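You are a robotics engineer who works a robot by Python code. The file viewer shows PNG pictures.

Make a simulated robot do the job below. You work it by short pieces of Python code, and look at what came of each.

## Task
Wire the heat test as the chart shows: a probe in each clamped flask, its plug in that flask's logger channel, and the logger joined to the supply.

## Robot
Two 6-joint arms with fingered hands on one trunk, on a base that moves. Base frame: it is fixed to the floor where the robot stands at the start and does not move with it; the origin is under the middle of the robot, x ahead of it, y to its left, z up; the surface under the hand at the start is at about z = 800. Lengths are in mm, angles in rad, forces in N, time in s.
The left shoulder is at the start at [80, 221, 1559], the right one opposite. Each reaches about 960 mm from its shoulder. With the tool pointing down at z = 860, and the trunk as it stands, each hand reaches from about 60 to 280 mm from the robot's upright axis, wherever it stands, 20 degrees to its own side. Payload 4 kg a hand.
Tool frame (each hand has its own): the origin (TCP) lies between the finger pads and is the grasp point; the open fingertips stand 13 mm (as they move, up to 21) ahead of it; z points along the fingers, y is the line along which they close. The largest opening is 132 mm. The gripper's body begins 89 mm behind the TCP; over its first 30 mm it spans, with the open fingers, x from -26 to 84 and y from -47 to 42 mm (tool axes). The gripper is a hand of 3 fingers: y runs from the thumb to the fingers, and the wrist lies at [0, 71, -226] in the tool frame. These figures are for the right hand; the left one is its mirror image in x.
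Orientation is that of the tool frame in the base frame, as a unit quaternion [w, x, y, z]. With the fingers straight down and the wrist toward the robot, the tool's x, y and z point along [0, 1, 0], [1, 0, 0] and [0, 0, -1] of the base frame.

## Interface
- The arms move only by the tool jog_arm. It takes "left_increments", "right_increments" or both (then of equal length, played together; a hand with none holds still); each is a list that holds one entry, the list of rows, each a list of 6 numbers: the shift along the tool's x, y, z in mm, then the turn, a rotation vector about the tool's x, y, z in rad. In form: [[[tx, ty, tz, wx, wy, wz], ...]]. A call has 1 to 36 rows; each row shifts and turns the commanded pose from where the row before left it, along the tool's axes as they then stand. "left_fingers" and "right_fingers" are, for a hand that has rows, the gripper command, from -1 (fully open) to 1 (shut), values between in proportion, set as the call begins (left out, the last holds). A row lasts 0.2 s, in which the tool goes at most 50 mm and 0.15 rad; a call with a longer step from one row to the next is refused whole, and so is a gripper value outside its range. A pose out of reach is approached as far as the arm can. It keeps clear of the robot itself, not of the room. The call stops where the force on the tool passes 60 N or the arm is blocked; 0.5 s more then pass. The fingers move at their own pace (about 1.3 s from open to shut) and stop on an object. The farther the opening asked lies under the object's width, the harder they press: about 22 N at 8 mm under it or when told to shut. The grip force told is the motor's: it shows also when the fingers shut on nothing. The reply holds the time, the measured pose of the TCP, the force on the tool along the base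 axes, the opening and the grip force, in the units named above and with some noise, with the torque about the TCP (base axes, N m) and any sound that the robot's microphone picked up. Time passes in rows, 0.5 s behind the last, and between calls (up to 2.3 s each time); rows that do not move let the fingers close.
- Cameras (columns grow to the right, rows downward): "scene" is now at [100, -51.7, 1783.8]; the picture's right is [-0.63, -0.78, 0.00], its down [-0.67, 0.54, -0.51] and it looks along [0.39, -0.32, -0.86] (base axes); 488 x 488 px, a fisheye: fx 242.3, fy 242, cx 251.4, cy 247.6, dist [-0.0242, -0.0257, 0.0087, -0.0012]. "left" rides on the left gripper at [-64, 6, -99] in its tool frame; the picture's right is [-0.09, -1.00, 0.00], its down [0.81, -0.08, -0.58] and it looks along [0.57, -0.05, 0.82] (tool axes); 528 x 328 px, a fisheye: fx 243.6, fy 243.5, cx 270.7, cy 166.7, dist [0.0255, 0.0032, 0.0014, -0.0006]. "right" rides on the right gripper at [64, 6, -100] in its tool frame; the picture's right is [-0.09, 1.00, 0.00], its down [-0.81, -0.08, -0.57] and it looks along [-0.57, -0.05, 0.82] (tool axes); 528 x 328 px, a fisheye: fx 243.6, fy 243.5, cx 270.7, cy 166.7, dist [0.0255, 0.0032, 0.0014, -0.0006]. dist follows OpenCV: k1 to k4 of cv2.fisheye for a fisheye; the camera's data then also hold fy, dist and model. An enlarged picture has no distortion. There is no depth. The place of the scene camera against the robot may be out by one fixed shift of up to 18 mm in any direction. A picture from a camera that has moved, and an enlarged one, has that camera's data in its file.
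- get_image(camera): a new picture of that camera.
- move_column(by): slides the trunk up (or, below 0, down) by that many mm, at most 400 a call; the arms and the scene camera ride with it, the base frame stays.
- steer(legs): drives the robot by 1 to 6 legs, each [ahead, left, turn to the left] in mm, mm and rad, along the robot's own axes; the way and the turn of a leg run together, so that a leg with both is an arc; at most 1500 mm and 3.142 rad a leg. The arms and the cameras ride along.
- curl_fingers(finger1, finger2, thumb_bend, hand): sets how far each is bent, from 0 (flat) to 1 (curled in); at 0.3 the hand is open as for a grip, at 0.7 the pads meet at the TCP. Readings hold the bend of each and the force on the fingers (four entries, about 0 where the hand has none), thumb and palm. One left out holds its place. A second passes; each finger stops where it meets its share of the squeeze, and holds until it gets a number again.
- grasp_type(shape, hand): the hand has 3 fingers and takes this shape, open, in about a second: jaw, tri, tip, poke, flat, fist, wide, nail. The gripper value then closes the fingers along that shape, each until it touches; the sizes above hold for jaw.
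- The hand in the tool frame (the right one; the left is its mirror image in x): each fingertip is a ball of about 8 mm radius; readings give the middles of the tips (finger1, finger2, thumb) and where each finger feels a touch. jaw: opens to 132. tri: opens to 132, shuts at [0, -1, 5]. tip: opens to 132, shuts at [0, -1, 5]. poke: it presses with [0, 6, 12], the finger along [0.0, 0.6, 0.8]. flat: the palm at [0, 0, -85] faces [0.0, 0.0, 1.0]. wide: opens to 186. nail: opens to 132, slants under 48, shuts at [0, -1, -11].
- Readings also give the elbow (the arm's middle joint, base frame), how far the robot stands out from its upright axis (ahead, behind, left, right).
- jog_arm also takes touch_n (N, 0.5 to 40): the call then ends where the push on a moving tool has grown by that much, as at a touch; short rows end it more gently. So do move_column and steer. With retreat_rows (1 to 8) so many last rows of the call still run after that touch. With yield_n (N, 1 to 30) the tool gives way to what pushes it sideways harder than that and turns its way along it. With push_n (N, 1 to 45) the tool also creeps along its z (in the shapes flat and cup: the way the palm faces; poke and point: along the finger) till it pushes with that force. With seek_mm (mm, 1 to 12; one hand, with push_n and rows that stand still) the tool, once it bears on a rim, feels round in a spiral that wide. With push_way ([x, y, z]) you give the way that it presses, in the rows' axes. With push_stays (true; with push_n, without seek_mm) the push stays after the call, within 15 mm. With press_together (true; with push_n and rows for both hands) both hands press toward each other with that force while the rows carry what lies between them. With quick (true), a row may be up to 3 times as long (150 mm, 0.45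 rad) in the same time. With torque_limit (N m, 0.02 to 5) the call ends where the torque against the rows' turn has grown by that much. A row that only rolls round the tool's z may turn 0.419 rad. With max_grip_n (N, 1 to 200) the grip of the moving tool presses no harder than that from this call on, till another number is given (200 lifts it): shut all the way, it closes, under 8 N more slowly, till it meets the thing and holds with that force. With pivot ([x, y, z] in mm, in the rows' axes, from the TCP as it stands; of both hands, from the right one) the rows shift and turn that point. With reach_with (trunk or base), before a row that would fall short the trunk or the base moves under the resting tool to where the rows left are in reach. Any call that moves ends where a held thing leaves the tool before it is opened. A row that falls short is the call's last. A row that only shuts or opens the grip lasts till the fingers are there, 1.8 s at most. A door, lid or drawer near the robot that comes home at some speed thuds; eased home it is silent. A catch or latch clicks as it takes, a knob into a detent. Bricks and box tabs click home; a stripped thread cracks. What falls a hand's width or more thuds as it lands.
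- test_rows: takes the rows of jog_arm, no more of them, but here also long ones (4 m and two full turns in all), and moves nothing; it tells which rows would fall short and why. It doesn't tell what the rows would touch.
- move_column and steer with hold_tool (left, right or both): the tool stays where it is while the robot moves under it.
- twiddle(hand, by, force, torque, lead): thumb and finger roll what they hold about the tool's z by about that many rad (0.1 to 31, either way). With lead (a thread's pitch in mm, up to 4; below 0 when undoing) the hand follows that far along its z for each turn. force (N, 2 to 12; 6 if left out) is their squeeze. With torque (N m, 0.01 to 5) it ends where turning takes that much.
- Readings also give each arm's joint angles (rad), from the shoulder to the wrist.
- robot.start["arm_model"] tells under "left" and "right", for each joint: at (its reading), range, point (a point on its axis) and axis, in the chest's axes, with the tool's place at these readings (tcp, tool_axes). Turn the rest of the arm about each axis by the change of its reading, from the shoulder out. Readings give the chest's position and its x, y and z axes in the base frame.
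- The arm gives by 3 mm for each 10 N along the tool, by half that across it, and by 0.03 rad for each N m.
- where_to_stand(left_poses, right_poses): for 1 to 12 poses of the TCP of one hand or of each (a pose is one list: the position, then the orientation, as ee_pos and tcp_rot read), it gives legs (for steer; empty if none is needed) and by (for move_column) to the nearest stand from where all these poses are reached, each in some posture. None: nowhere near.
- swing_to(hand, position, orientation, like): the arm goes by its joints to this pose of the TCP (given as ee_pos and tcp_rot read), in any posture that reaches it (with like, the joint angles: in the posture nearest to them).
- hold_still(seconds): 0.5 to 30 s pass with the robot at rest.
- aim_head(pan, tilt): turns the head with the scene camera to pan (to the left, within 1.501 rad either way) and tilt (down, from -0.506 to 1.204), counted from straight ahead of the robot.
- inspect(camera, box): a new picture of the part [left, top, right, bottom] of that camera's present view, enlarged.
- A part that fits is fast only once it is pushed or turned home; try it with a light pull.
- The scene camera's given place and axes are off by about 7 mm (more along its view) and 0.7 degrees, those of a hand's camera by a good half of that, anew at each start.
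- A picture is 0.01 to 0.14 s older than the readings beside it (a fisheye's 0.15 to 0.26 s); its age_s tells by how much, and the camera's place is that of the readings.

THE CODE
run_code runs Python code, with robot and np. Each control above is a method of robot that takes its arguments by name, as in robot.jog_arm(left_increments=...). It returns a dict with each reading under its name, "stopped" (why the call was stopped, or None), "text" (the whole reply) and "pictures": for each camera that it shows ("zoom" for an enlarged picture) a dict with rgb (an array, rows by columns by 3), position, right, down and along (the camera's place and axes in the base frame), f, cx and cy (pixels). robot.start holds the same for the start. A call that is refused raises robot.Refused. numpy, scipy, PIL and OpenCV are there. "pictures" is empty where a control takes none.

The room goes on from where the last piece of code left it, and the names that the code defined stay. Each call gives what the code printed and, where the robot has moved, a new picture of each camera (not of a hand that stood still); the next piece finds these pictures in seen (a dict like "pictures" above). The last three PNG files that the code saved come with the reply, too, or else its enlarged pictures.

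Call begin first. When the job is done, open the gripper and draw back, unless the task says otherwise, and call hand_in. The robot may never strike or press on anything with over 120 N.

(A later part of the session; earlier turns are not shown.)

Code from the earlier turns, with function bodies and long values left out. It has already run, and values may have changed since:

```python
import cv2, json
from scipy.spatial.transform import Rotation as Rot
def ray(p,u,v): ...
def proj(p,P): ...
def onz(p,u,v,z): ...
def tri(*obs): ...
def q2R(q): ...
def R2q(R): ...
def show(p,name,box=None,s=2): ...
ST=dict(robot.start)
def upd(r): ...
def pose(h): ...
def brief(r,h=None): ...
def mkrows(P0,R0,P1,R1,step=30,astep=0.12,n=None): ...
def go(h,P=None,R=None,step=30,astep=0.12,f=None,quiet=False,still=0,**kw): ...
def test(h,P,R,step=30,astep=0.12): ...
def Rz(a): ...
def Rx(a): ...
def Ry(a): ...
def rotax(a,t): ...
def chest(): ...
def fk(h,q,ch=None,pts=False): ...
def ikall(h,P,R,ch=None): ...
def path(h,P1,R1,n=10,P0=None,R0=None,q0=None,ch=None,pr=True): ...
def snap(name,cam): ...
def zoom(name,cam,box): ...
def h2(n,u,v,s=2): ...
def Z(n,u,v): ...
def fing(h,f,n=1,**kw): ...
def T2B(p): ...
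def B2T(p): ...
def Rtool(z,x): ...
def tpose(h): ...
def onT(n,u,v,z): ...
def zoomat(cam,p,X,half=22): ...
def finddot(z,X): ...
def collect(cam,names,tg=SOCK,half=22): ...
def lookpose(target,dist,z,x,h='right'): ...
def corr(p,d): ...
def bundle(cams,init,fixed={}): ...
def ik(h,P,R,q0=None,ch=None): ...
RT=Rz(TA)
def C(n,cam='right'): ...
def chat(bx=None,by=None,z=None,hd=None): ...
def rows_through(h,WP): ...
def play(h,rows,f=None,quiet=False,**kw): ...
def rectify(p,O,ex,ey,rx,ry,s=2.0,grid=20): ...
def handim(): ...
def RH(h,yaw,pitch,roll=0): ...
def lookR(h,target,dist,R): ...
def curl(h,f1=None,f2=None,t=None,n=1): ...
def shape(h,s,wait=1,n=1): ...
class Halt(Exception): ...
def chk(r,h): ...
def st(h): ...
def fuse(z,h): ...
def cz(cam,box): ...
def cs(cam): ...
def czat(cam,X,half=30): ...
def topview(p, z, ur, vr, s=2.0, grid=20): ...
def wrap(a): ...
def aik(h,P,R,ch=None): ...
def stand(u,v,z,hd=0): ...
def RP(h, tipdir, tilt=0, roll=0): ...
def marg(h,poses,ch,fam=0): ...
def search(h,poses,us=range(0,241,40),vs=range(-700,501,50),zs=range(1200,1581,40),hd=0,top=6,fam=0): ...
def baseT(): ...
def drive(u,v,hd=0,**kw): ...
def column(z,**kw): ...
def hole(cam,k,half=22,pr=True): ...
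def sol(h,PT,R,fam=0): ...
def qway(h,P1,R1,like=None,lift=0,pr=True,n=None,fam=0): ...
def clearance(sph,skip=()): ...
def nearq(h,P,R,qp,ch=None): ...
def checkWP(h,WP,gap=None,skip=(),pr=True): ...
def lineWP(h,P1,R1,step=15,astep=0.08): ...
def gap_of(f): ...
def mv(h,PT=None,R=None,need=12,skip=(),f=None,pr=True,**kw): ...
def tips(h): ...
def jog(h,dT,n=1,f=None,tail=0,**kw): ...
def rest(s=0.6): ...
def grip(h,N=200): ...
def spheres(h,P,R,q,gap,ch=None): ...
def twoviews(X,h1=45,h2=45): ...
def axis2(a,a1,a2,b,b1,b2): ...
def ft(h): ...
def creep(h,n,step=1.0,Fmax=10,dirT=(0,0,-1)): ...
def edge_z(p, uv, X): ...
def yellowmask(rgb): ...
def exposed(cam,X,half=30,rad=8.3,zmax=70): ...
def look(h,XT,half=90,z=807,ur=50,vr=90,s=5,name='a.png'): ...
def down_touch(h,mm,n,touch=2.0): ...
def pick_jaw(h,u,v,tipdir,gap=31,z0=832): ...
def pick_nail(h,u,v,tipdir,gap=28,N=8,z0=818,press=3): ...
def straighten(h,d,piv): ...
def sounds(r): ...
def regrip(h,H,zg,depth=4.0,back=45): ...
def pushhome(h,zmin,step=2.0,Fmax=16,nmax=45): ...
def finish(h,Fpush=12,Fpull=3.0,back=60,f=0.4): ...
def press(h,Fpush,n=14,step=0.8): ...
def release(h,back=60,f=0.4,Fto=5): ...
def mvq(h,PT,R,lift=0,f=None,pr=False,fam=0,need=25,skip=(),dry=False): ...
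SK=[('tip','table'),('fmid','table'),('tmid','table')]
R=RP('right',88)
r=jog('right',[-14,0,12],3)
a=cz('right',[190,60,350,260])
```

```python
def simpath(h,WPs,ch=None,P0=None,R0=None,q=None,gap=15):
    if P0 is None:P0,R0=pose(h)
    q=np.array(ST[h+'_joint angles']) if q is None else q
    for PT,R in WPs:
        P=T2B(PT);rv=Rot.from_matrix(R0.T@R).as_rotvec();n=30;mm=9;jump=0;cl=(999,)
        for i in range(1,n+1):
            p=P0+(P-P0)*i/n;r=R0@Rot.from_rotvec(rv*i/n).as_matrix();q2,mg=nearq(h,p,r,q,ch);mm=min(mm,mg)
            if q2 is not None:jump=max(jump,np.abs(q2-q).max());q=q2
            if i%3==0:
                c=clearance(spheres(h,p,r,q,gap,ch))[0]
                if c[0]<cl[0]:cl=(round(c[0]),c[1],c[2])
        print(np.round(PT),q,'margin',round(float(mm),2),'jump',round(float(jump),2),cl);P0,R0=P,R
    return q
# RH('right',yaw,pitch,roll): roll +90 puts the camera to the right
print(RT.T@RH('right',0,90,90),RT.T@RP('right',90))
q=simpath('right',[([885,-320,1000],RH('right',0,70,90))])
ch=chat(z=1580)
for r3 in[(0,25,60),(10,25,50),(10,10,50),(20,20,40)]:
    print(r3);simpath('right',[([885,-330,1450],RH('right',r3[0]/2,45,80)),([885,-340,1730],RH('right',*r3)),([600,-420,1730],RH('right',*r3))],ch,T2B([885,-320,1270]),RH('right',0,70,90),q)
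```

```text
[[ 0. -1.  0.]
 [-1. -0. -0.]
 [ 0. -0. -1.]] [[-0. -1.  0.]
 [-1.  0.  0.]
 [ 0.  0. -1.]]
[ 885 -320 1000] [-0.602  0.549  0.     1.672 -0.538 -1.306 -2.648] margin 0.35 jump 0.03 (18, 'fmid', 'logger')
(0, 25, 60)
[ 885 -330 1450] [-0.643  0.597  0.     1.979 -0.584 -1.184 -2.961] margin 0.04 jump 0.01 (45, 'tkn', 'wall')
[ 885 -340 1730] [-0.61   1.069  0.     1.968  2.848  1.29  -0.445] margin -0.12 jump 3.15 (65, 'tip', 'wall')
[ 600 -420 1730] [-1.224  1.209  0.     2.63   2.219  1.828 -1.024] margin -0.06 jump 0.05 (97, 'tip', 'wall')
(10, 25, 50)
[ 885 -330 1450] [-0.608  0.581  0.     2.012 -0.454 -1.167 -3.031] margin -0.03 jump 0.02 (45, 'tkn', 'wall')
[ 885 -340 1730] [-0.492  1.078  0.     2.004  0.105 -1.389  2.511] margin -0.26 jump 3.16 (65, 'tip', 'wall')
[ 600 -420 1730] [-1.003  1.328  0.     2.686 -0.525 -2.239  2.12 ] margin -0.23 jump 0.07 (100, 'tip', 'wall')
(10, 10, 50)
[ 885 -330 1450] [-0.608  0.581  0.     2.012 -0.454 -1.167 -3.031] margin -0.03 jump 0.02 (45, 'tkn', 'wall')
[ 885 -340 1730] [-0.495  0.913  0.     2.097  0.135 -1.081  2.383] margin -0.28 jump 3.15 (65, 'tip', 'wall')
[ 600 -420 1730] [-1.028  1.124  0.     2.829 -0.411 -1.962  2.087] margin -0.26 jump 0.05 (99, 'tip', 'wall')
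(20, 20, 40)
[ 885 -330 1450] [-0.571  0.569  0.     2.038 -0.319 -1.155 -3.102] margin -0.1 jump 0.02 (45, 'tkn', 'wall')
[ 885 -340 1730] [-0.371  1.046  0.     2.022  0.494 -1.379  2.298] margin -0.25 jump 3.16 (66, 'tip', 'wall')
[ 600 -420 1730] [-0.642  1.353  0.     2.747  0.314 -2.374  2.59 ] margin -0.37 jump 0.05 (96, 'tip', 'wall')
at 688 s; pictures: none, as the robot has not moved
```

```python
def pathmargin(h,WPs,ch,P0,R0,q,n=12):
    mm=9
    for PT,R in WPs:
        P=T2B(PT);rv=Rot.from_matrix(R0.T@R).as_rotvec()
        for i in range(1,n+1):
            q2,mg=nearq(h,P0+(P-P0)*i/n,R0@Rot.from_rotvec(rv*i/n).as_matrix(),q,ch)
            if q2 is None or np.abs(q2-q).max()>1.0:return -1,q
            mm=min(mm,mg);q=q2
        P0,R0=P,R
    return mm,q
res=[]
for yaw in(-20,0,20,40,60):
    for pit in(0,15,30,45):
        for roll in(60,75,90,105):
            R=RH('right',yaw,pit,roll);m,qq=pathmargin('right',[([885,-340,1720],R)],ch,T2B([885,-320,1270]),RH('right',0,70,90),q)
            res.append((round(float(m),2),yaw,pit,roll,qq.round(2)))
res.sort(key=lambda a:-a[0])
for a in res[:12]:print(a)
```

```text
(0.37, -20, 0, 105, array([-0.79,  0.9 ,  0.  ,  1.71, -1.79, -0.91, -2.12]))
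(0.37, -20, 15, 105, array([-0.8 ,  1.03,  0.  ,  1.68, -1.55, -1.11, -2.38]))
(0.36, -20, 30, 105, array([-0.79,  1.17,  0.  ,  1.59, -1.39, -1.34, -2.53]))
(0.36, 0, 0, 105, array([-0.7 ,  0.8 ,  0.  ,  1.96, -1.24, -0.72, -2.34]))
(0.34, -20, 45, 105, array([-0.75,  1.32,  0.  ,  1.45, -1.26, -1.57, -2.6 ]))
(0.33, -20, 0, 90, array([-0.77,  0.87,  0.  ,  1.78, -1.6 , -0.77, -2.47]))
(0.32, 0, 15, 105, array([-0.71,  0.94,  0.  ,  1.94, -1.02, -1.01, -2.62]))
(0.31, 20, 0, 105, array([-0.55,  0.76,  0.  ,  2.1 , -0.56, -0.65, -2.61]))
(0.25, -20, 15, 90, array([-0.79,  1.  ,  0.  ,  1.75, -1.36, -1.01, -2.71]))
(0.24, 0, 30, 105, array([-0.71,  1.1 ,  0.  ,  1.85, -0.92, -1.3 , -2.76]))
(0.22, 0, 0, 90, array([-0.67,  0.78,  0.  ,  2.  , -0.96, -0.63, -2.76]))
(0.2, 20, 15, 105, array([-0.55,  0.91,  0.  ,  2.09, -0.42, -1.02, -2.8 ]))
at 688 s; pictures: none, as the robot has not moved
```

```python
mv('right',[880,-310,900],need=5,step=10)
mv('right',[880,-330,1040],RH('right',-5,55,92),need=10,step=15,astep=0.07)
print(ST['right_finger forces'],ST.get('right_touch'))
column(1570);st('right');print(ST['right_finger forces'])
R3=RH('right',-20,10,92)
simpath('right',[([885,-350,1480],RH('right',-15,25,92)),([885,-360,1720],R3)])
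a=robot.inspect(camera='scene',box=[120,130,300,310])
```

```text
clear (17.2, 'fmid', 'logger', 0) jointmargin 0.42 jump 0.04
right T [ 881.5 -310.7  900.1] F [ 0.1 -0.1 -1.1] gap 13.6 grip 5.9 J [-0.559, 0.632, 0.0, 1.34, -0.377, -1.375, -2.585] ch 1310.5 t 689.4
clear (26.1, 'tkn', 'chart', 0) jointmargin 0.42 jump 0.07
right T [ 878.2 -328.7 1039.4] F [-0.1  0.7  0.1] gap 13.6 grip 6.3 J [-0.689, 0.463, 0.0, 1.817, -0.843, -1.225, -2.496] ch 1310.5 t 692.1
[2.5, 1.9, 0.1, 0.0, 4.0, 0.0] [[12.7, 6.8, 7.1], [-11.7, 6.5, 6.9], [0.2, -11.5, 7.0]]
chest [165.0, -435.1, 1569.1] None
right T [ 877.9 -329.3 1297.9] F [ 0.  -0.2 -0.9] gap 13.6 grip 6.7 J [-0.689, 0.459, 0.0, 1.817, -0.843, -1.222, -2.494] ch 1569.1 t 695.9
[2.6, 2.0, 0.0, 0.0, 4.0, 0.0]
[ 885 -350 1480] [-0.758  0.56   0.     1.889 -1.33  -1.043 -2.411] margin 0.51 jump 0.02 (67, 'tkn', 'wall')
[ 885 -360 1720] [-0.762  0.959  0.     1.805 -1.384 -0.935 -2.67 ] margin 0.33 jump 0.01 (69, 'tip', 'wall')
at 696 s; pictures: scene, right, left, 1167_zoom.png
```

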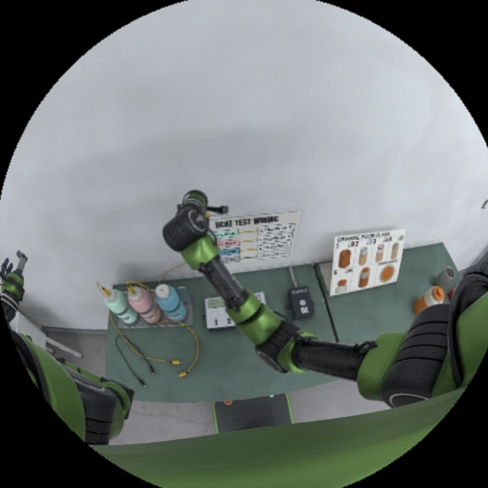

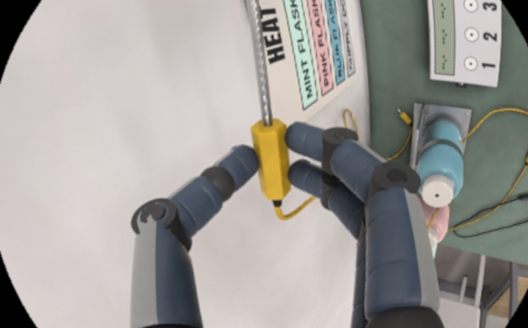

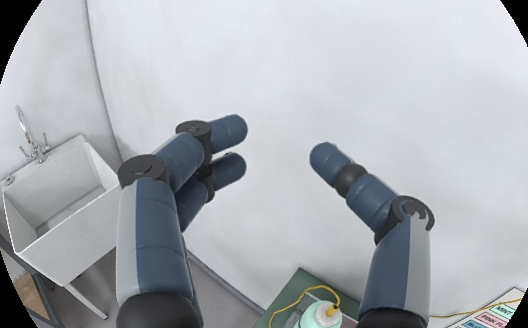

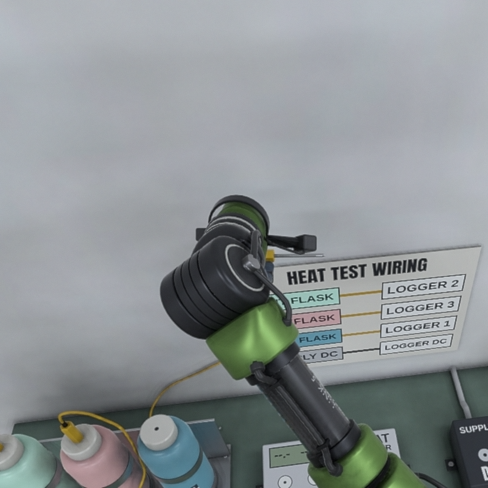

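```python
mv('right',[885,-350,1480],RH('right',-15,25,92),step=12,astep=0.06);print(ST['right_finger forces'])
a=robot.inspect(camera='scene',box=[120,150,280,330])['pictures']['zoom']
mv('right',[885,-360,1710],R3,step=10,astep=0.06);rest(1.5);print(ST['right_finger forces'],ST.get('right_touch'),ST['right_mean force'])
b=robot.inspect(camera='scene',box=[150,200,270,330])['pictures']['zoom']
show(np.hstack([a['rgb'],b['rgb']]),'a.png',s=1.2)
```

```text
clear (66.9, 'tkn', 'wall', 0) jointmargin 0.51 jump 0.04
right T [ 885.2 -349.9 1482.1] F [-0.3  0.2 -1. ] gap 13.8 grip 6.0 J [-0.77, 0.562, 0.0, 1.899, -1.339, -1.052, -2.419] ch 1569.1 t 700.3
[2.6, 2.3, 0.1, 0.0, 4.3, 0.0]
clear (68.6, 'tip', 'wall', 0) jointmargin 0.35 jump 0.03
right T [ 886.6 -360.2 1707.9] F [ 0.5 -0.1 -0.4] gap 14.4 grip 6.3 J [-0.771, 0.934, 0.0, 1.827, -1.4, -0.937, -2.663] ch 1569.1 t 705.9
[2.1, 2.4, 0.0, 0.1, 4.1, 0.0] [[11.3, 7.6, 6.5], [-11.7, 8.4, 7.9], [0.0, -8.9, 7.5]] [-0.02, 0.17, -0.34]
at 708 s; pictures: scene, right, a.png
```

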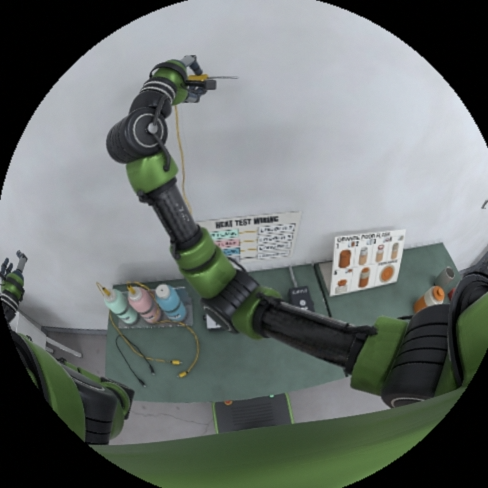

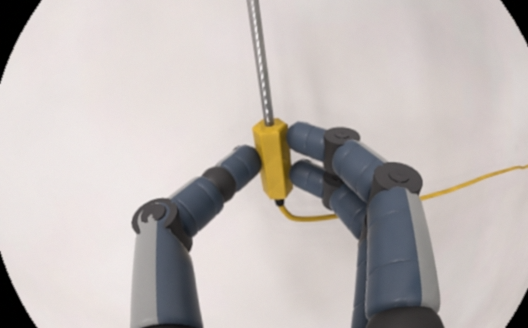

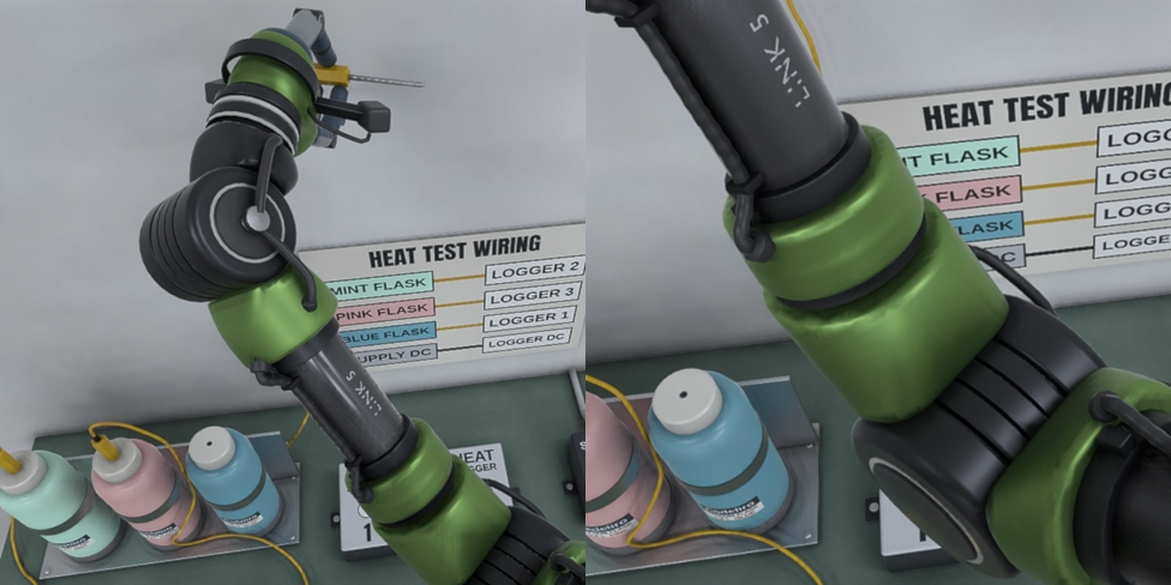

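```python
simpath('left',[([680,-60,1330],RH('left',-15,15))])
mv('left',[680,-60,1330],RH('left',-15,15),f=-1);rest()
a=czat('left',T2B([890,-320,880]),50);show(a,'a.png',s=1.2)
```

```text
[ 680  -60 1330] [ 0.931 -0.055  0.     2.343 -1.498  1.963 -2.274] margin 0.04 jump 0.02 (192, 'tip', 'probeP')
clear (183.1, 'tip', 'probeP', 21) jointmargin 0.04 jump 0.03
left T [ 681.7  -60.3 1329.9] F [ 0.2  0.3 -0.2] gap 131.3 grip 0.0 J [0.946, -0.056, 0.0, 2.349, -1.489, 1.974, -2.274] ch 1568.8 t 711.8
at 712 s; pictures: scene, left, a.png
```

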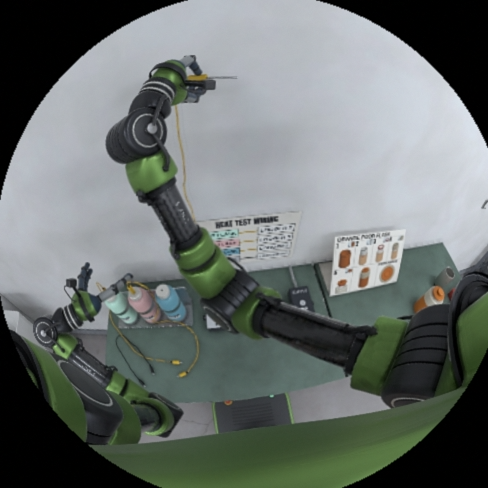

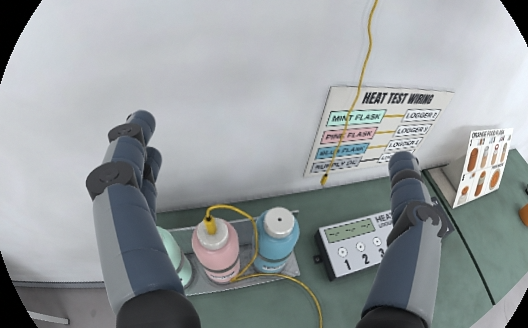

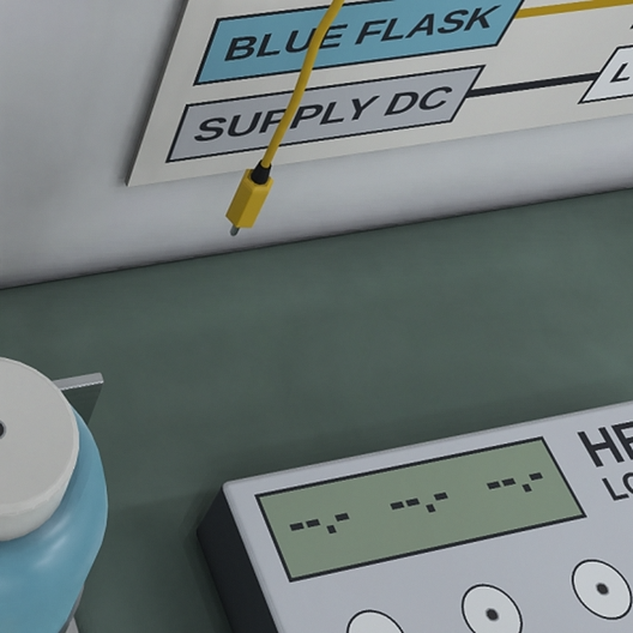

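```python
o,d=ray(a,235/1.2,236/1.2);o=B2T(o);d=B2T(d)
for u in(890,910):print(o+d*(u-o[0])/d[0])
mv('left',[680,0,1350],RH('left',5,15),f=0.3)
b=ST['robot x, y, heading']
r=upd(robot.steer(legs=[[-150,-80,0]],touch_n=10));print(baseT(),r['stopped']);st('right');print(ST['right_finger forces'])
RDn=RP('right',90)
q=simpath('right',[([590,-570,1700],RH('right',-15,10,92)),([590,-560,1600],RH('right',-15,15,92)),([600,-300,1340],RH('right',0,40,92)),([540,-270,1220],RH('right',0,55,92)),([490,-340,1090],RH('right',0,75,92)),([480,-500,960],RDn)])
ch=chat(z=1450);print(aik('right',T2B([480,-510,815]),RDn,ch))
```

```text
[ 890.    -269.507  950.961]
[ 910.    -286.494  917.729]
clear (189.5, 'tip', 'probeP', 0) jointmargin 0.08 jump 0.05
left T [ 677.8    2.3 1348.3] F [-0.2 -0.1 -0.3] gap 58.3 grip 8.0 J [1.026, -0.098, 0.0, 2.45, -1.644, 1.77, -2.206] ch 1568.7 t 713.6
(np.float64(89.03126220819921), np.float64(-485.0064786676719), np.float64(0.2897174827760036)) None
right T [ 739.  -440.4 1708.5] F [1.1 0.2 0.6] gap 14.1 grip 5.5 J [-0.773, 0.935, 0.0, 1.822, -1.405, -0.937, -2.658] ch 1569.3 t 717.8
[2.1, 2.6, 0.0, 0.0, 4.1, 0.1]
[ 590 -570 1700] [-0.762  0.765  0.     2.52   2.15   1.124 -0.096] margin -0.12 jump 3.15 (232, 'tip', 'wall')
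[ 590 -560 1600] [-0.794  0.479  0.     2.552  2.006  1.088  0.15 ] margin 0.01 jump 0.01 (366, 'tip', 'wall')
[ 600 -300 1340] [-1.072  0.377  0.     1.912  1.895  1.223  0.824] margin 0.03 jump 0.03 (350, 'tip', 'wall')
[ 540 -270 1220] [-1.157  0.324  0.     1.772  1.998  1.386  0.977] margin 0.62 jump 0.01 (299, 'tip', 'bluecap')
[ 490 -340 1090] [-1.066  0.112  0.     1.83   2.315  1.431  1.007] margin 0.55 jump 0.01 (273, 'tip', 'table')
[ 480 -500  960] [-0.682 -0.179  0.     1.836  2.675  1.127  0.776] margin 0.19 jump 0.02 (147, 'tip', 'table')
[(array([-0.658, -0.191,  0.   ,  1.772, -0.471, -1.048, -2.352]), np.float64(0.6502813497268125)), (array([-0.658, -0.191,  0.   ,  1.772,  2.67 ,  1.048,  0.79 ]), np.float64(0.19212448409356941))]
at 718 s; pictures: scene, right, left
```

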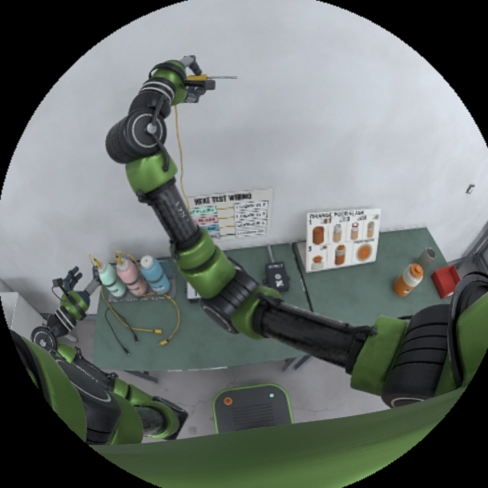

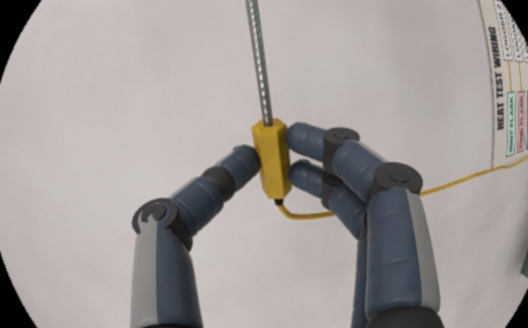

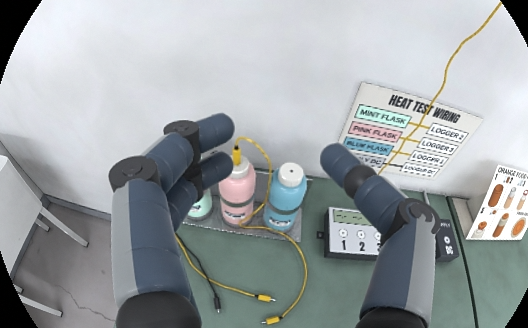

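```python
res=[];P0,R0=pose('right');q0=np.array(ST['right_joint angles'])
for yaw in(-60,-45,-30,-15):
    for pit in(0,15,30):
        for roll in(90,105,120):
            R=RH('right',yaw,pit,roll);m,qq=pathmargin('right',[([600,-550,1690],R),([600,-540,1590],R),([600,-300,1340],RH('right',-10,40,95))],None,P0,R0,q0)
            res.append((round(float(m),2),yaw,pit,roll))
res.sort(key=lambda a:-a[0]);print(res[:8])
```

```text
[(0.42, -60, 0, 120), (0.41, -45, 0, 120), (0.4, -45, 15, 120), (0.39, -60, 0, 105), (0.39, -60, 15, 105), (0.39, -60, 15, 120), (0.39, -45, 30, 120), (0.38, -45, 0, 105)]
at 718 s; pictures: none, as the robot has not moved
```

```python
R4=RH('right',-52,8,105)
simpath('right',[([540,-580,1700],R4),([540,-580,1610],R4),([560,-330,1350],RH('right',-15,35,97)),([520,-290,1220],RH('right',0,55,92)),([470,-360,1090],RH('right',0,75,92)),([460,-500,960],RDn)])
mv('right',[540,-580,1700],R4,step=10,astep=0.05);rest(1.5);print(ST['right_finger forces'])
mv('right',[540,-580,1625],R4,step=10);rest(1.5)
a=czat('left',T2B([590,-540,830]),60);b=czat('scene',T2B([590,-540,830]),40);show(np.hstack([a['rgb'],cv2.resize(b['rgb'],(528,528))]),'a.png',s=1)
```

```text
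[ 540 -580 1700] [-0.901  0.799  0.     2.15  -2.099 -1.13  -2.647] margin 0.36 jump 0.03 (236, 'tip', 'wall')
[ 540 -580 1610] [-0.902  0.562  0.     2.186 -2.169 -1.238 -2.463] margin 0.36 jump 0.01 (408, 'elbow', 'table')
[ 560 -330 1350] [-1.176  0.397  0.     1.848 -1.604 -1.482 -2.139] margin 0.39 jump 0.02 (391, 'elbow', 'table')
[ 520 -290 1220] [-1.181  0.261  0.     1.864 -1.152 -1.416 -2.183] margin 0.53 jump 0.02 (322, 'tip', 'bluecap')
[ 470 -360 1090] [-1.087  0.043  0.     1.913 -0.834 -1.455 -2.132] margin 0.55 jump 0.01 (273, 'tip', 'table')
[ 460 -500  960] [-0.725 -0.219  0.     1.872 -0.488 -1.143 -2.322] margin 0.56 jump 0.02 (147, 'tip', 'table')
clear (173.5, 'elbow', 'otherarm', 16) jointmargin 0.36 jump 0.04
right T [ 539.8 -582.4 1698.7] F [ 0.1 -0.3 -1. ] gap 13.3 grip 5.6 J [-0.909, 0.798, 0.0, 2.161, -2.107, -1.127, -2.648] ch 1570.8 t 726.1
[1.9, 2.7, 0.0, 0.1, 4.0, 0.1]
clear (166.6, 'elbow', 'otherarm', 3) jointmargin 0.38 jump 0.05
right T [ 538.4 -579.2 1626.6] F [ 0.   0.  -0.1] gap 13.5 grip 5.9 J [-0.915, 0.604, 0.0, 2.19, -2.169, -1.213, -2.501] ch 1570.8 t 730.0
at 732 s; pictures: scene, right, a.png
```

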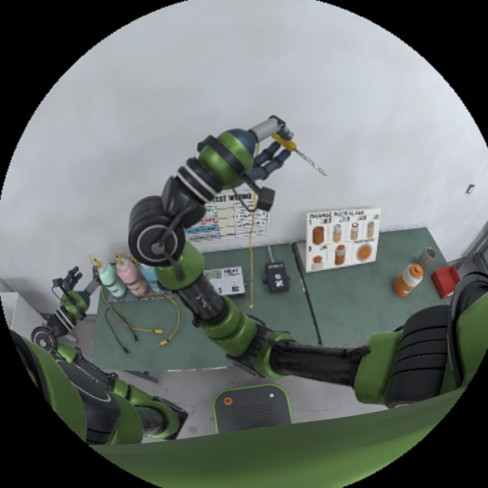

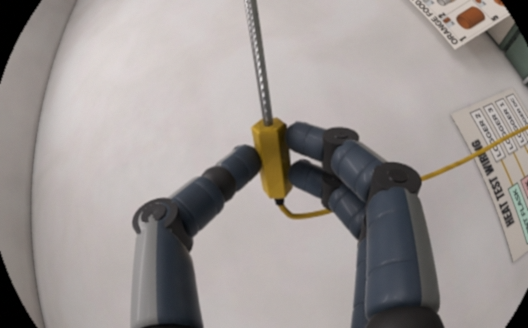

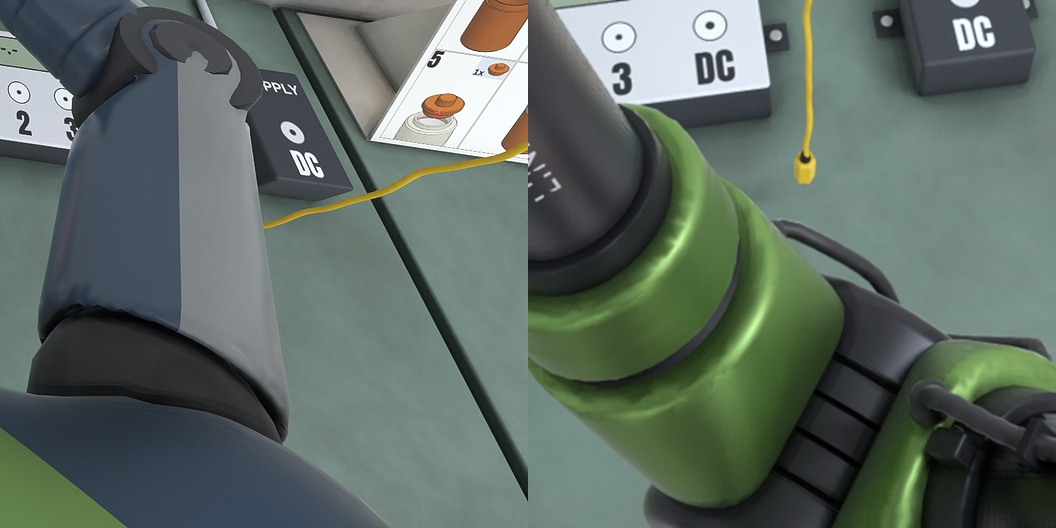

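```python
mv('right',[538,-560,1580],R4,step=10,pr=False)
mv('right',[555,-350,1350],RH('right',-15,35,97),step=14,astep=0.06,pr=False);print(ST['right_finger forces'])
mv('right',[520,-320,1220],RH('right',0,55,92),step=14,astep=0.06,pr=False)
mv('right',[470,-380,1090],RH('right',0,75,92),step=14,astep=0.06,pr=False)
mv('right',[465,-480,970],RDn,step=14,astep=0.06);print(ST['right_finger forces'])
column(1480);st('right');rest()
```

```text
right t 740.0 pos [483.2, -440.2, 1350.0] q [0.269, -0.431, 0.776, -0.375] F [1.1, 0.3, -0.3] M [0.01, -0.01, 0.02] gap 2.4 grip 0.0 J [-1.182, 0.353, 0.0, 1.923, -1.606, -1.484, -2.175]
STOPPED stopped in row 23 (right hand): the held thing left the tool; the commanded pose is now the measured one
Traceback (most recent call last):
  File "code121", line 3, in <module>
    mv('right',[555,-350,1350],RH('right',-15,35,97),step=14,astep=0.06,pr=False);print(ST['right_finger forces'])
    ~~^^^^^^^^^^^^^^^^^^^^^^^^^^^^^^^^^^^^^^^^^^^^^^^^^^^^^^^^^^^^^^^^^^^^^^^^^^^
  File "code57", line 53, in mv
    return _mv(h,B2T(P),R,f=f,pr=pr,**kw)
  File "code43", line 16, in mv
    r=chk(upd(robot.jog_arm(**a,**kw)),h)
  File "code43", line 5, in chk
    brief(r,h);raise Halt([l for l in r['text'].split('\n') if 'reach' in l or 'stop' in l.lower()])
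               ^^^^^^^^^^^^^^^^^^^^^^^^^^^^^^^^^^^^^^^^^^^^^^^^^^^^^^^^^^^^^^^^^^^^^^^^^^^^^^^^^^^^^
Halt: ['stopped in row 23 (right hand): the held thing left the tool; the commanded pose is now the measured one']
at 740 s; pictures: scene, right
```

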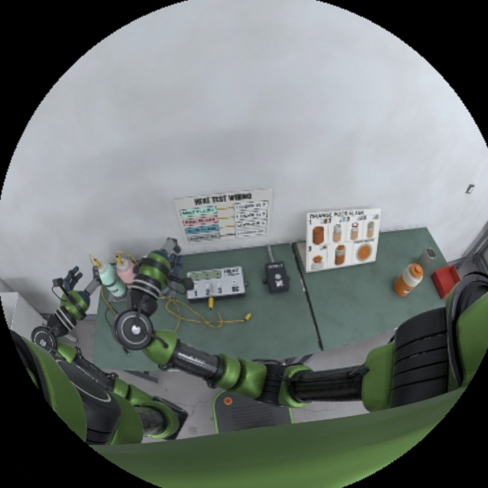

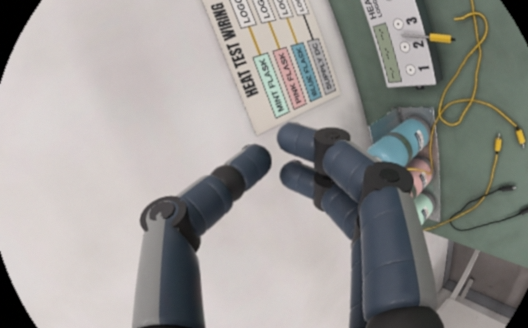

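```python
print(sounds(ST));r=rest(1.5);print(sounds(r))
r=fing('right',-0.5,n=2)
a=czat('right',T2B([640,-400,830]),55);b=robot.inspect(camera='scene',box=[150,255,270,345])['pictures']['zoom']
show(np.hstack([a['rgb'],cv2.resize(b['rgb'],(528,528))]),'a.png',s=1.3)
```

```text
['heard: thud']
[]
at 744 s; pictures: scene, right, a.png
```

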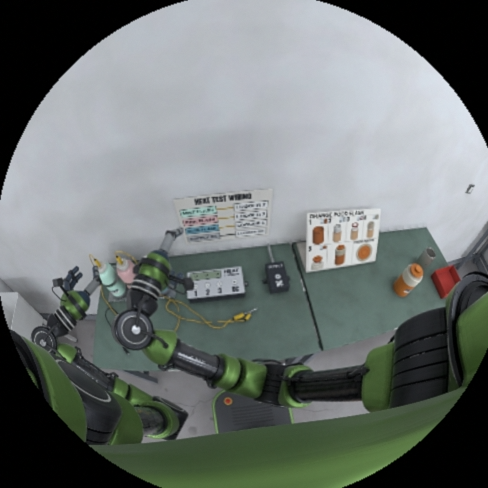

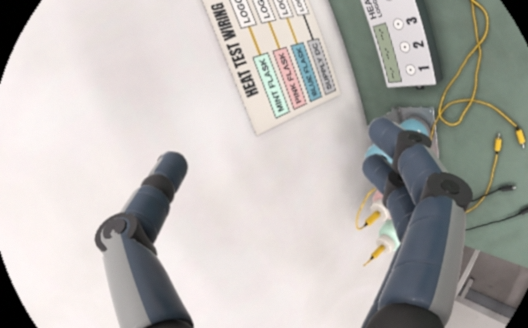

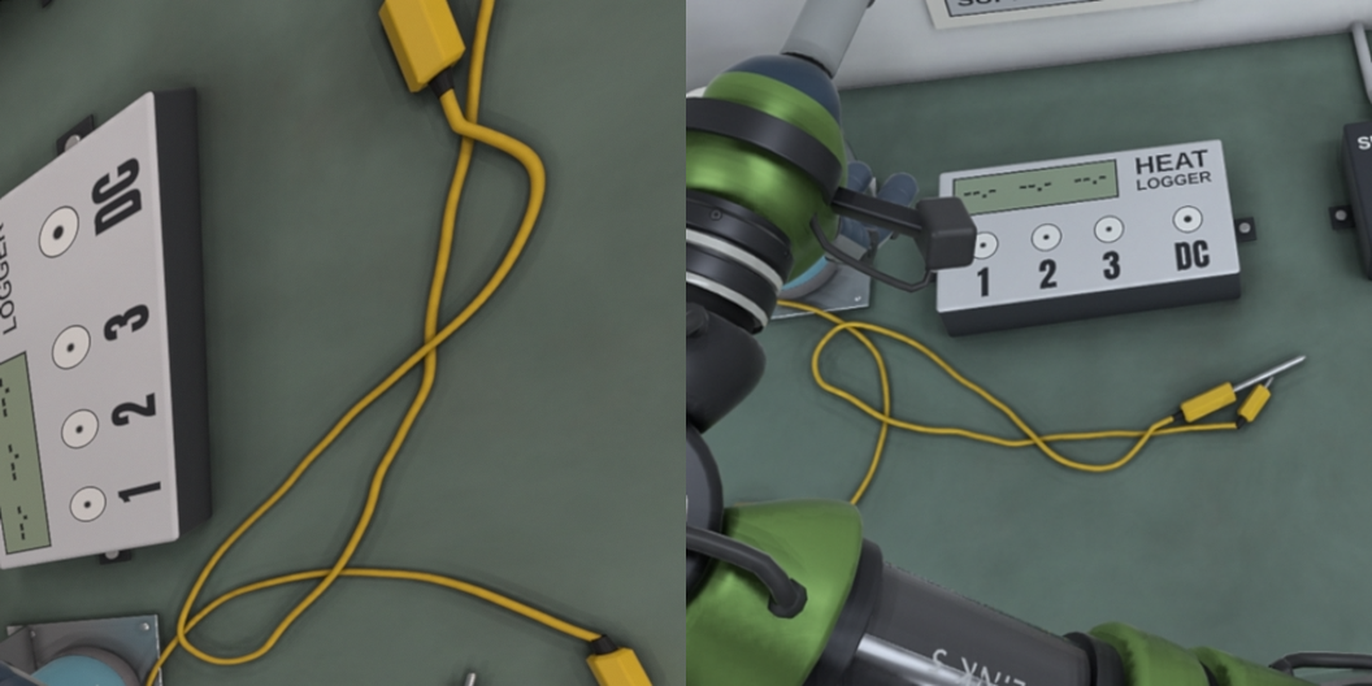

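```python
mv('right',[560,-440,1030],RH('right',0,70,92),f=-1);rest()
p=cs('right');show(topview(p,805,(440,720),(-640,-100),s=2.2,grid=20),'b.png',s=1)
p=look('right',[595,-510,807],75,z=807,ur=60,vr=90)
```

```text
clear (113.3, 'fore', 'otherarm', 0) jointmargin 0.53 jump 0.04
right T [ 560.2 -440.4 1030.3] F [-0.   0.6 -0.4] gap 131.8 grip 0.0 J [-0.812, -0.052, 0.0, 1.808, -0.827, -1.075, -2.142] ch 1569.0 t 747.1
at 748 s; pictures: scene, right, b.png, a.png
```

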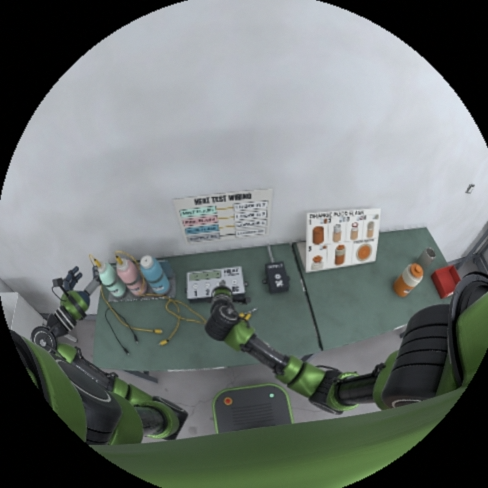

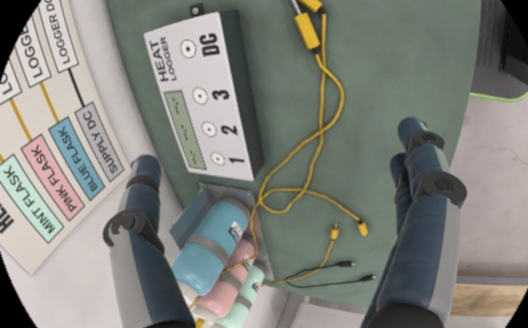

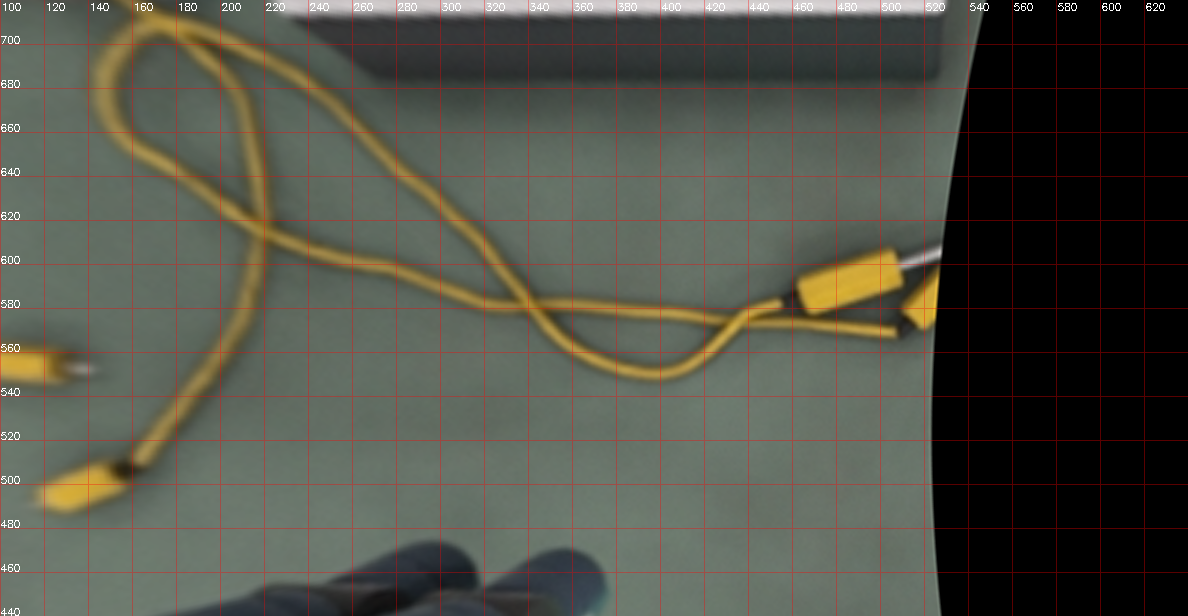

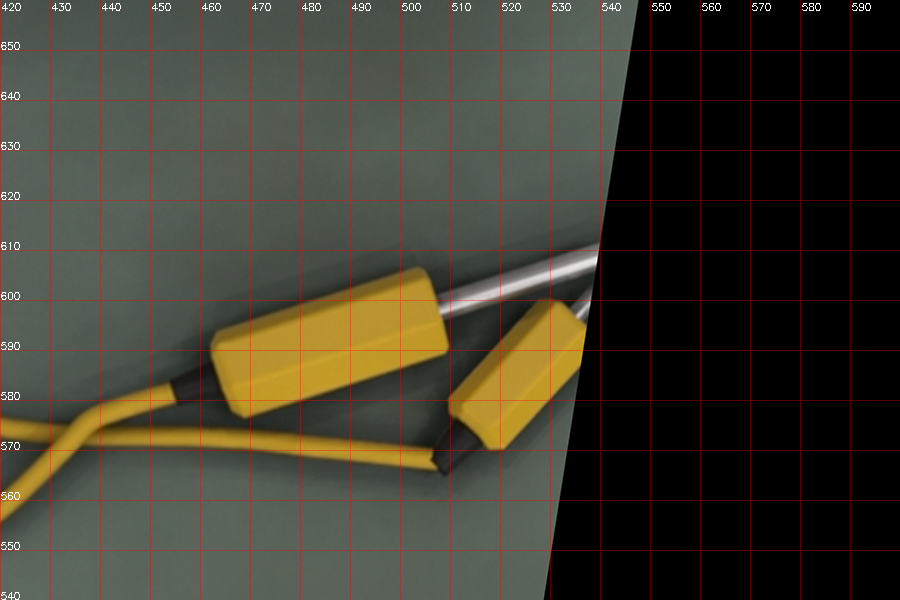

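```python
column(1460);st('right');st('left')
ax=np.array([np.cos(np.radians(-72.6)),np.sin(np.radians(-72.6)),0]);c=np.array([591.3,-485,0])-ax*5.5
mv('right',[c[0],c[1],850],RP('right',107.4),f=1-50/66);rest()
p=look('right',[590,-490,807],125,z=807,ur=60,vr=90)
print(tips('right'))
```

```text
chest [4.6, -488.2, 1460.3] None
right T [ 559.8 -441.   922.7] F [ 0.4 -0.3 -0.2] gap 131.8 grip 0.0 J [-0.812, -0.052, 0.0, 1.81, -0.827, -1.077, -2.14] ch 1460.3 t 749.6
left T [ 530.5  -80.5 1239.8] F [-0.3 -0.2  0.2] gap 46.1 grip 0.0 J [1.023, -0.096, 0.0, 2.449, -1.648, 1.768, -2.206] ch 1460.3 t 749.6
clear (14.8, 'tip', 'logger', 6) jointmargin 0.11 jump 0.11
right T [ 590.8 -478.   847.8] F [0.6 0.2 0.7] gap 50.6 grip 0.1 J [-0.51, 0.068, 0.0, 1.571, -0.161, -0.951, -2.885] ch 1460.3 t 751.7
[[ 562.624 -499.449  842.369]
 [ 555.527 -477.257  842.73 ]
 [ 622.418 -467.615  843.901]]
at 752 s; pictures: scene, right, left, a.png
```

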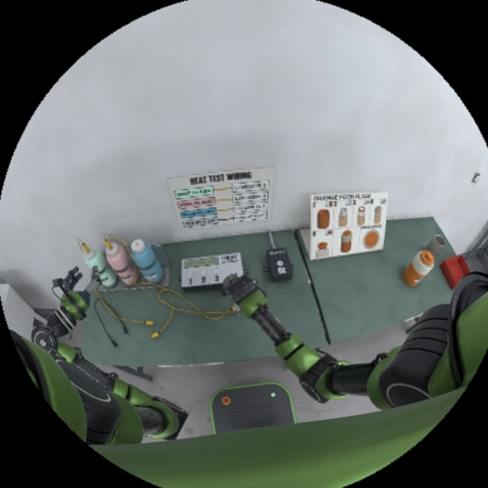

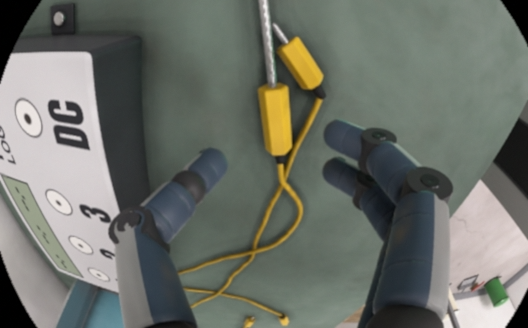

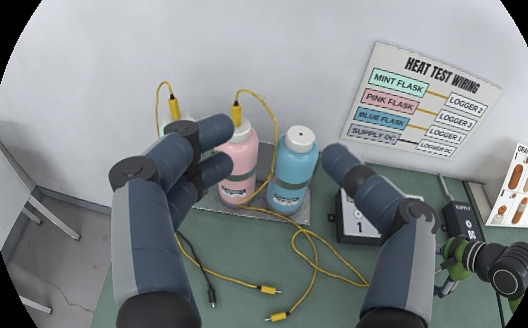

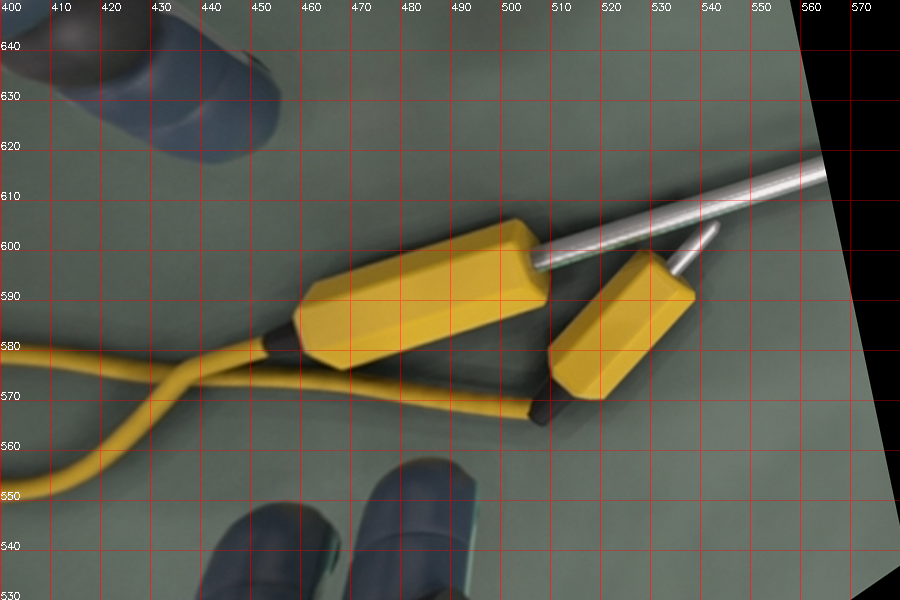

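```python
jog('right',[-4,0,-20],3);fing('right',1-56/66)
down_touch('right',18,9,2.0);print(tips('right'))
jog('right',[0,0,0.5],1)
fing('right',1-40/66);jog('right',[3,1,0],1)
r=upd(robot.jog_arm(right_increments=[[[0.0]*6]*8],right_fingers=1.0,max_grip_n=6,push_n=2));st('right');print(r['right_fingertips'],r['right_finger forces'],r.get('right_touch'))
r=jog('right',[0,0,18],4);rest();print(ST['right_finger forces'],ST.get('right_touch'))
a=cz('right',[190,40,370,260]);show(a,'a.png',s=1)
```

```text
touch right T [ 586.1 -478.7  813.9] F [ 0.7 -0.4  0.8] gap 55.8 grip 0.1 J [-0.515, 0.065, 0.0, 1.477, -0.178, -0.859, -2.857] ch 1460.3 t 756.4
[[ 555.889 -500.2    809.161]
 [ 548.531 -478.506  808.426]
 [ 621.429 -467.288  809.908]]
right T [ 589.4 -477.9  816.2] F [0.1 0.6 1.7] gap 11.1 grip 6.5 J [-0.515, 0.073, 0.0, 1.471, -0.18, -0.864, -2.857] ch 1460.2 t 760.8
[[11.7, 9.5, 7.3], [-11.9, 13.5, 5.2], [0.3, -18.9, 3.6]] [1.5, 2.4, 0.0, 0.1, 7.4, 0.0] [[11.8, 9.5, 16.1], [-12.6, 6.5, 5.1], [1.7, -12.4, 5.9]]
[3.9, 2.6, 0.0, 0.1, 6.2, 0.0] [[9.0, 2.8, 5.2], [-11.5, 7.4, 4.1], [2.0, -12.1, 4.6]]
at 763 s; pictures: scene, right, a.png
```

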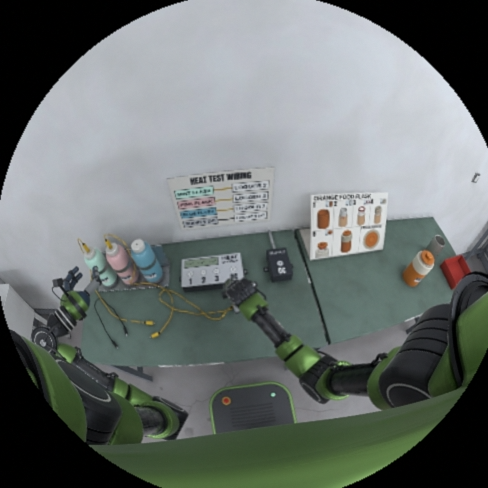

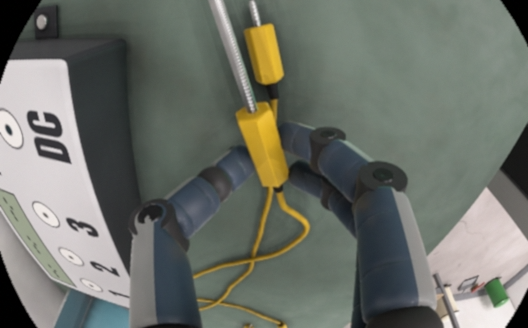

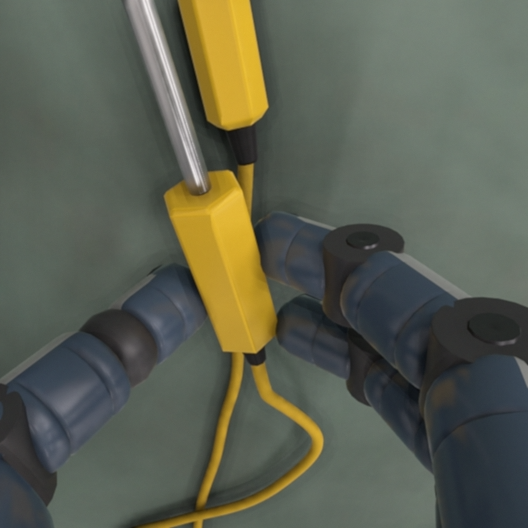

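```python
r=jog('right',[-40,0,6],6);rest();print(ST['right_finger forces'],ST.get('right_touch'))
a=cz('right',[130,0,370,260]);b=czat('left',T2B([570,-500,820]),22);show(np.hstack([a['rgb'],b['rgb']]),'a.png',s=1)
```

```text
[3.9, 2.4, 0.0, 0.0, 6.1, 0.1] [[9.4, 2.9, 5.4], [-11.8, 6.9, 3.8], [0.8, -12.3, 4.6]]
at 765 s; pictures: scene, right, a.png
```

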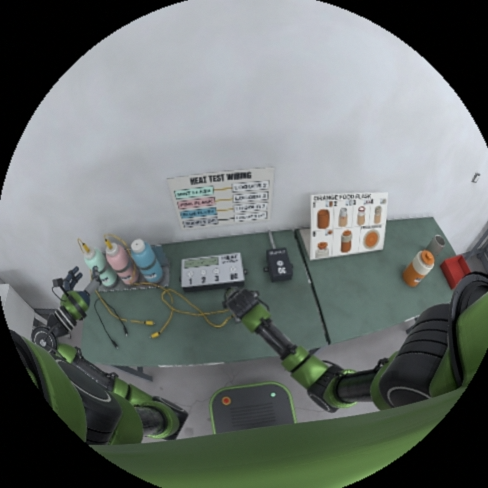

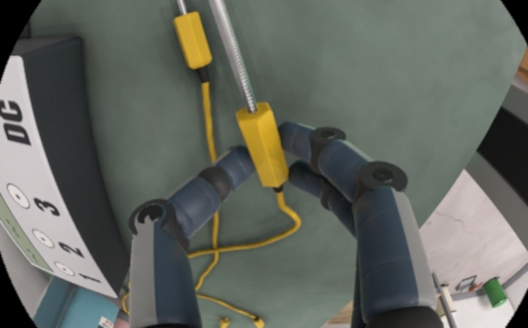

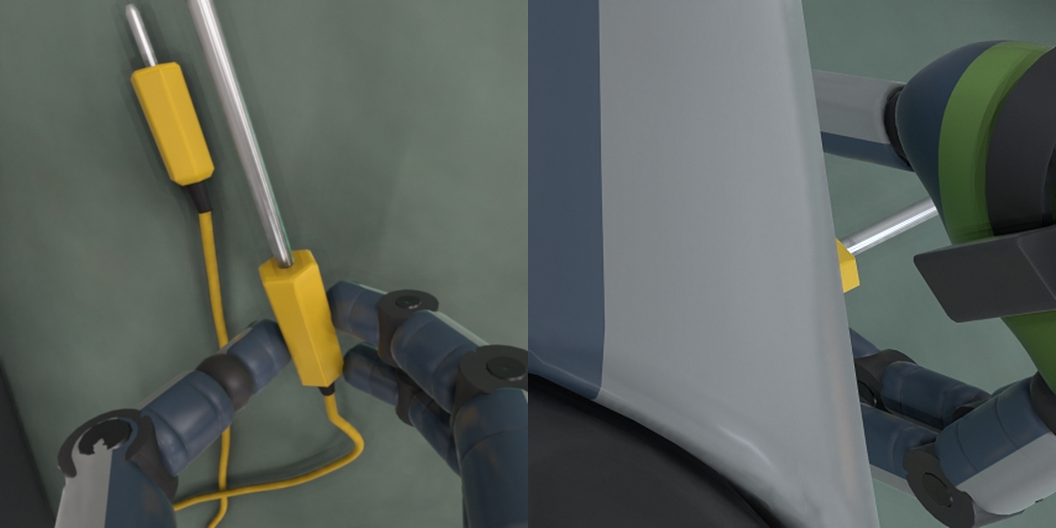

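```python
mv('right',[490,-450,832],RP('right',85),step=8,astep=0.05,need=3)
down_touch('right',22,11,2.0)
r=fing('right',0.5,n=2);jog('right',[0,0,70],4);rest()
p=look('right',[520,-480,807],135,z=807,ur=90,vr=110,s=4)
mv('right',[520,-640,1050],RP('right',80))
```

```text
clear (19.0, 'tip', 'table', 4) jointmargin 0.33 jump 0.14
right T [ 490.8 -450.5  830.8] F [ 0.1 -1.3 -0.6] gap 11.4 grip 5.9 J [-0.794, -0.058, 0.0, 1.656, -0.576, -1.173, -2.145] ch 1460.3 t 767.5
touch right T [ 490.9 -449.8  816.1] F [-0.2 -1.2 -0.4] gap 11.8 grip 5.9 J [-0.796, -0.054, 0.0, 1.611, -0.586, -1.14, -2.117] ch 1460.2 t 769.9
clear (83.3, 'tip', 'table', 0) jointmargin 0.18 jump 0.04
right T [ 519.4 -640.2 1048.9] F [-0.7  0.4 -0.8] gap 32.4 grip 0.0 J [-0.246, -0.093, 0.0, 2.361, -0.265, -1.613, -2.819] ch 1461.4 t 775.7
at 776 s; pictures: scene, right, a.png
```

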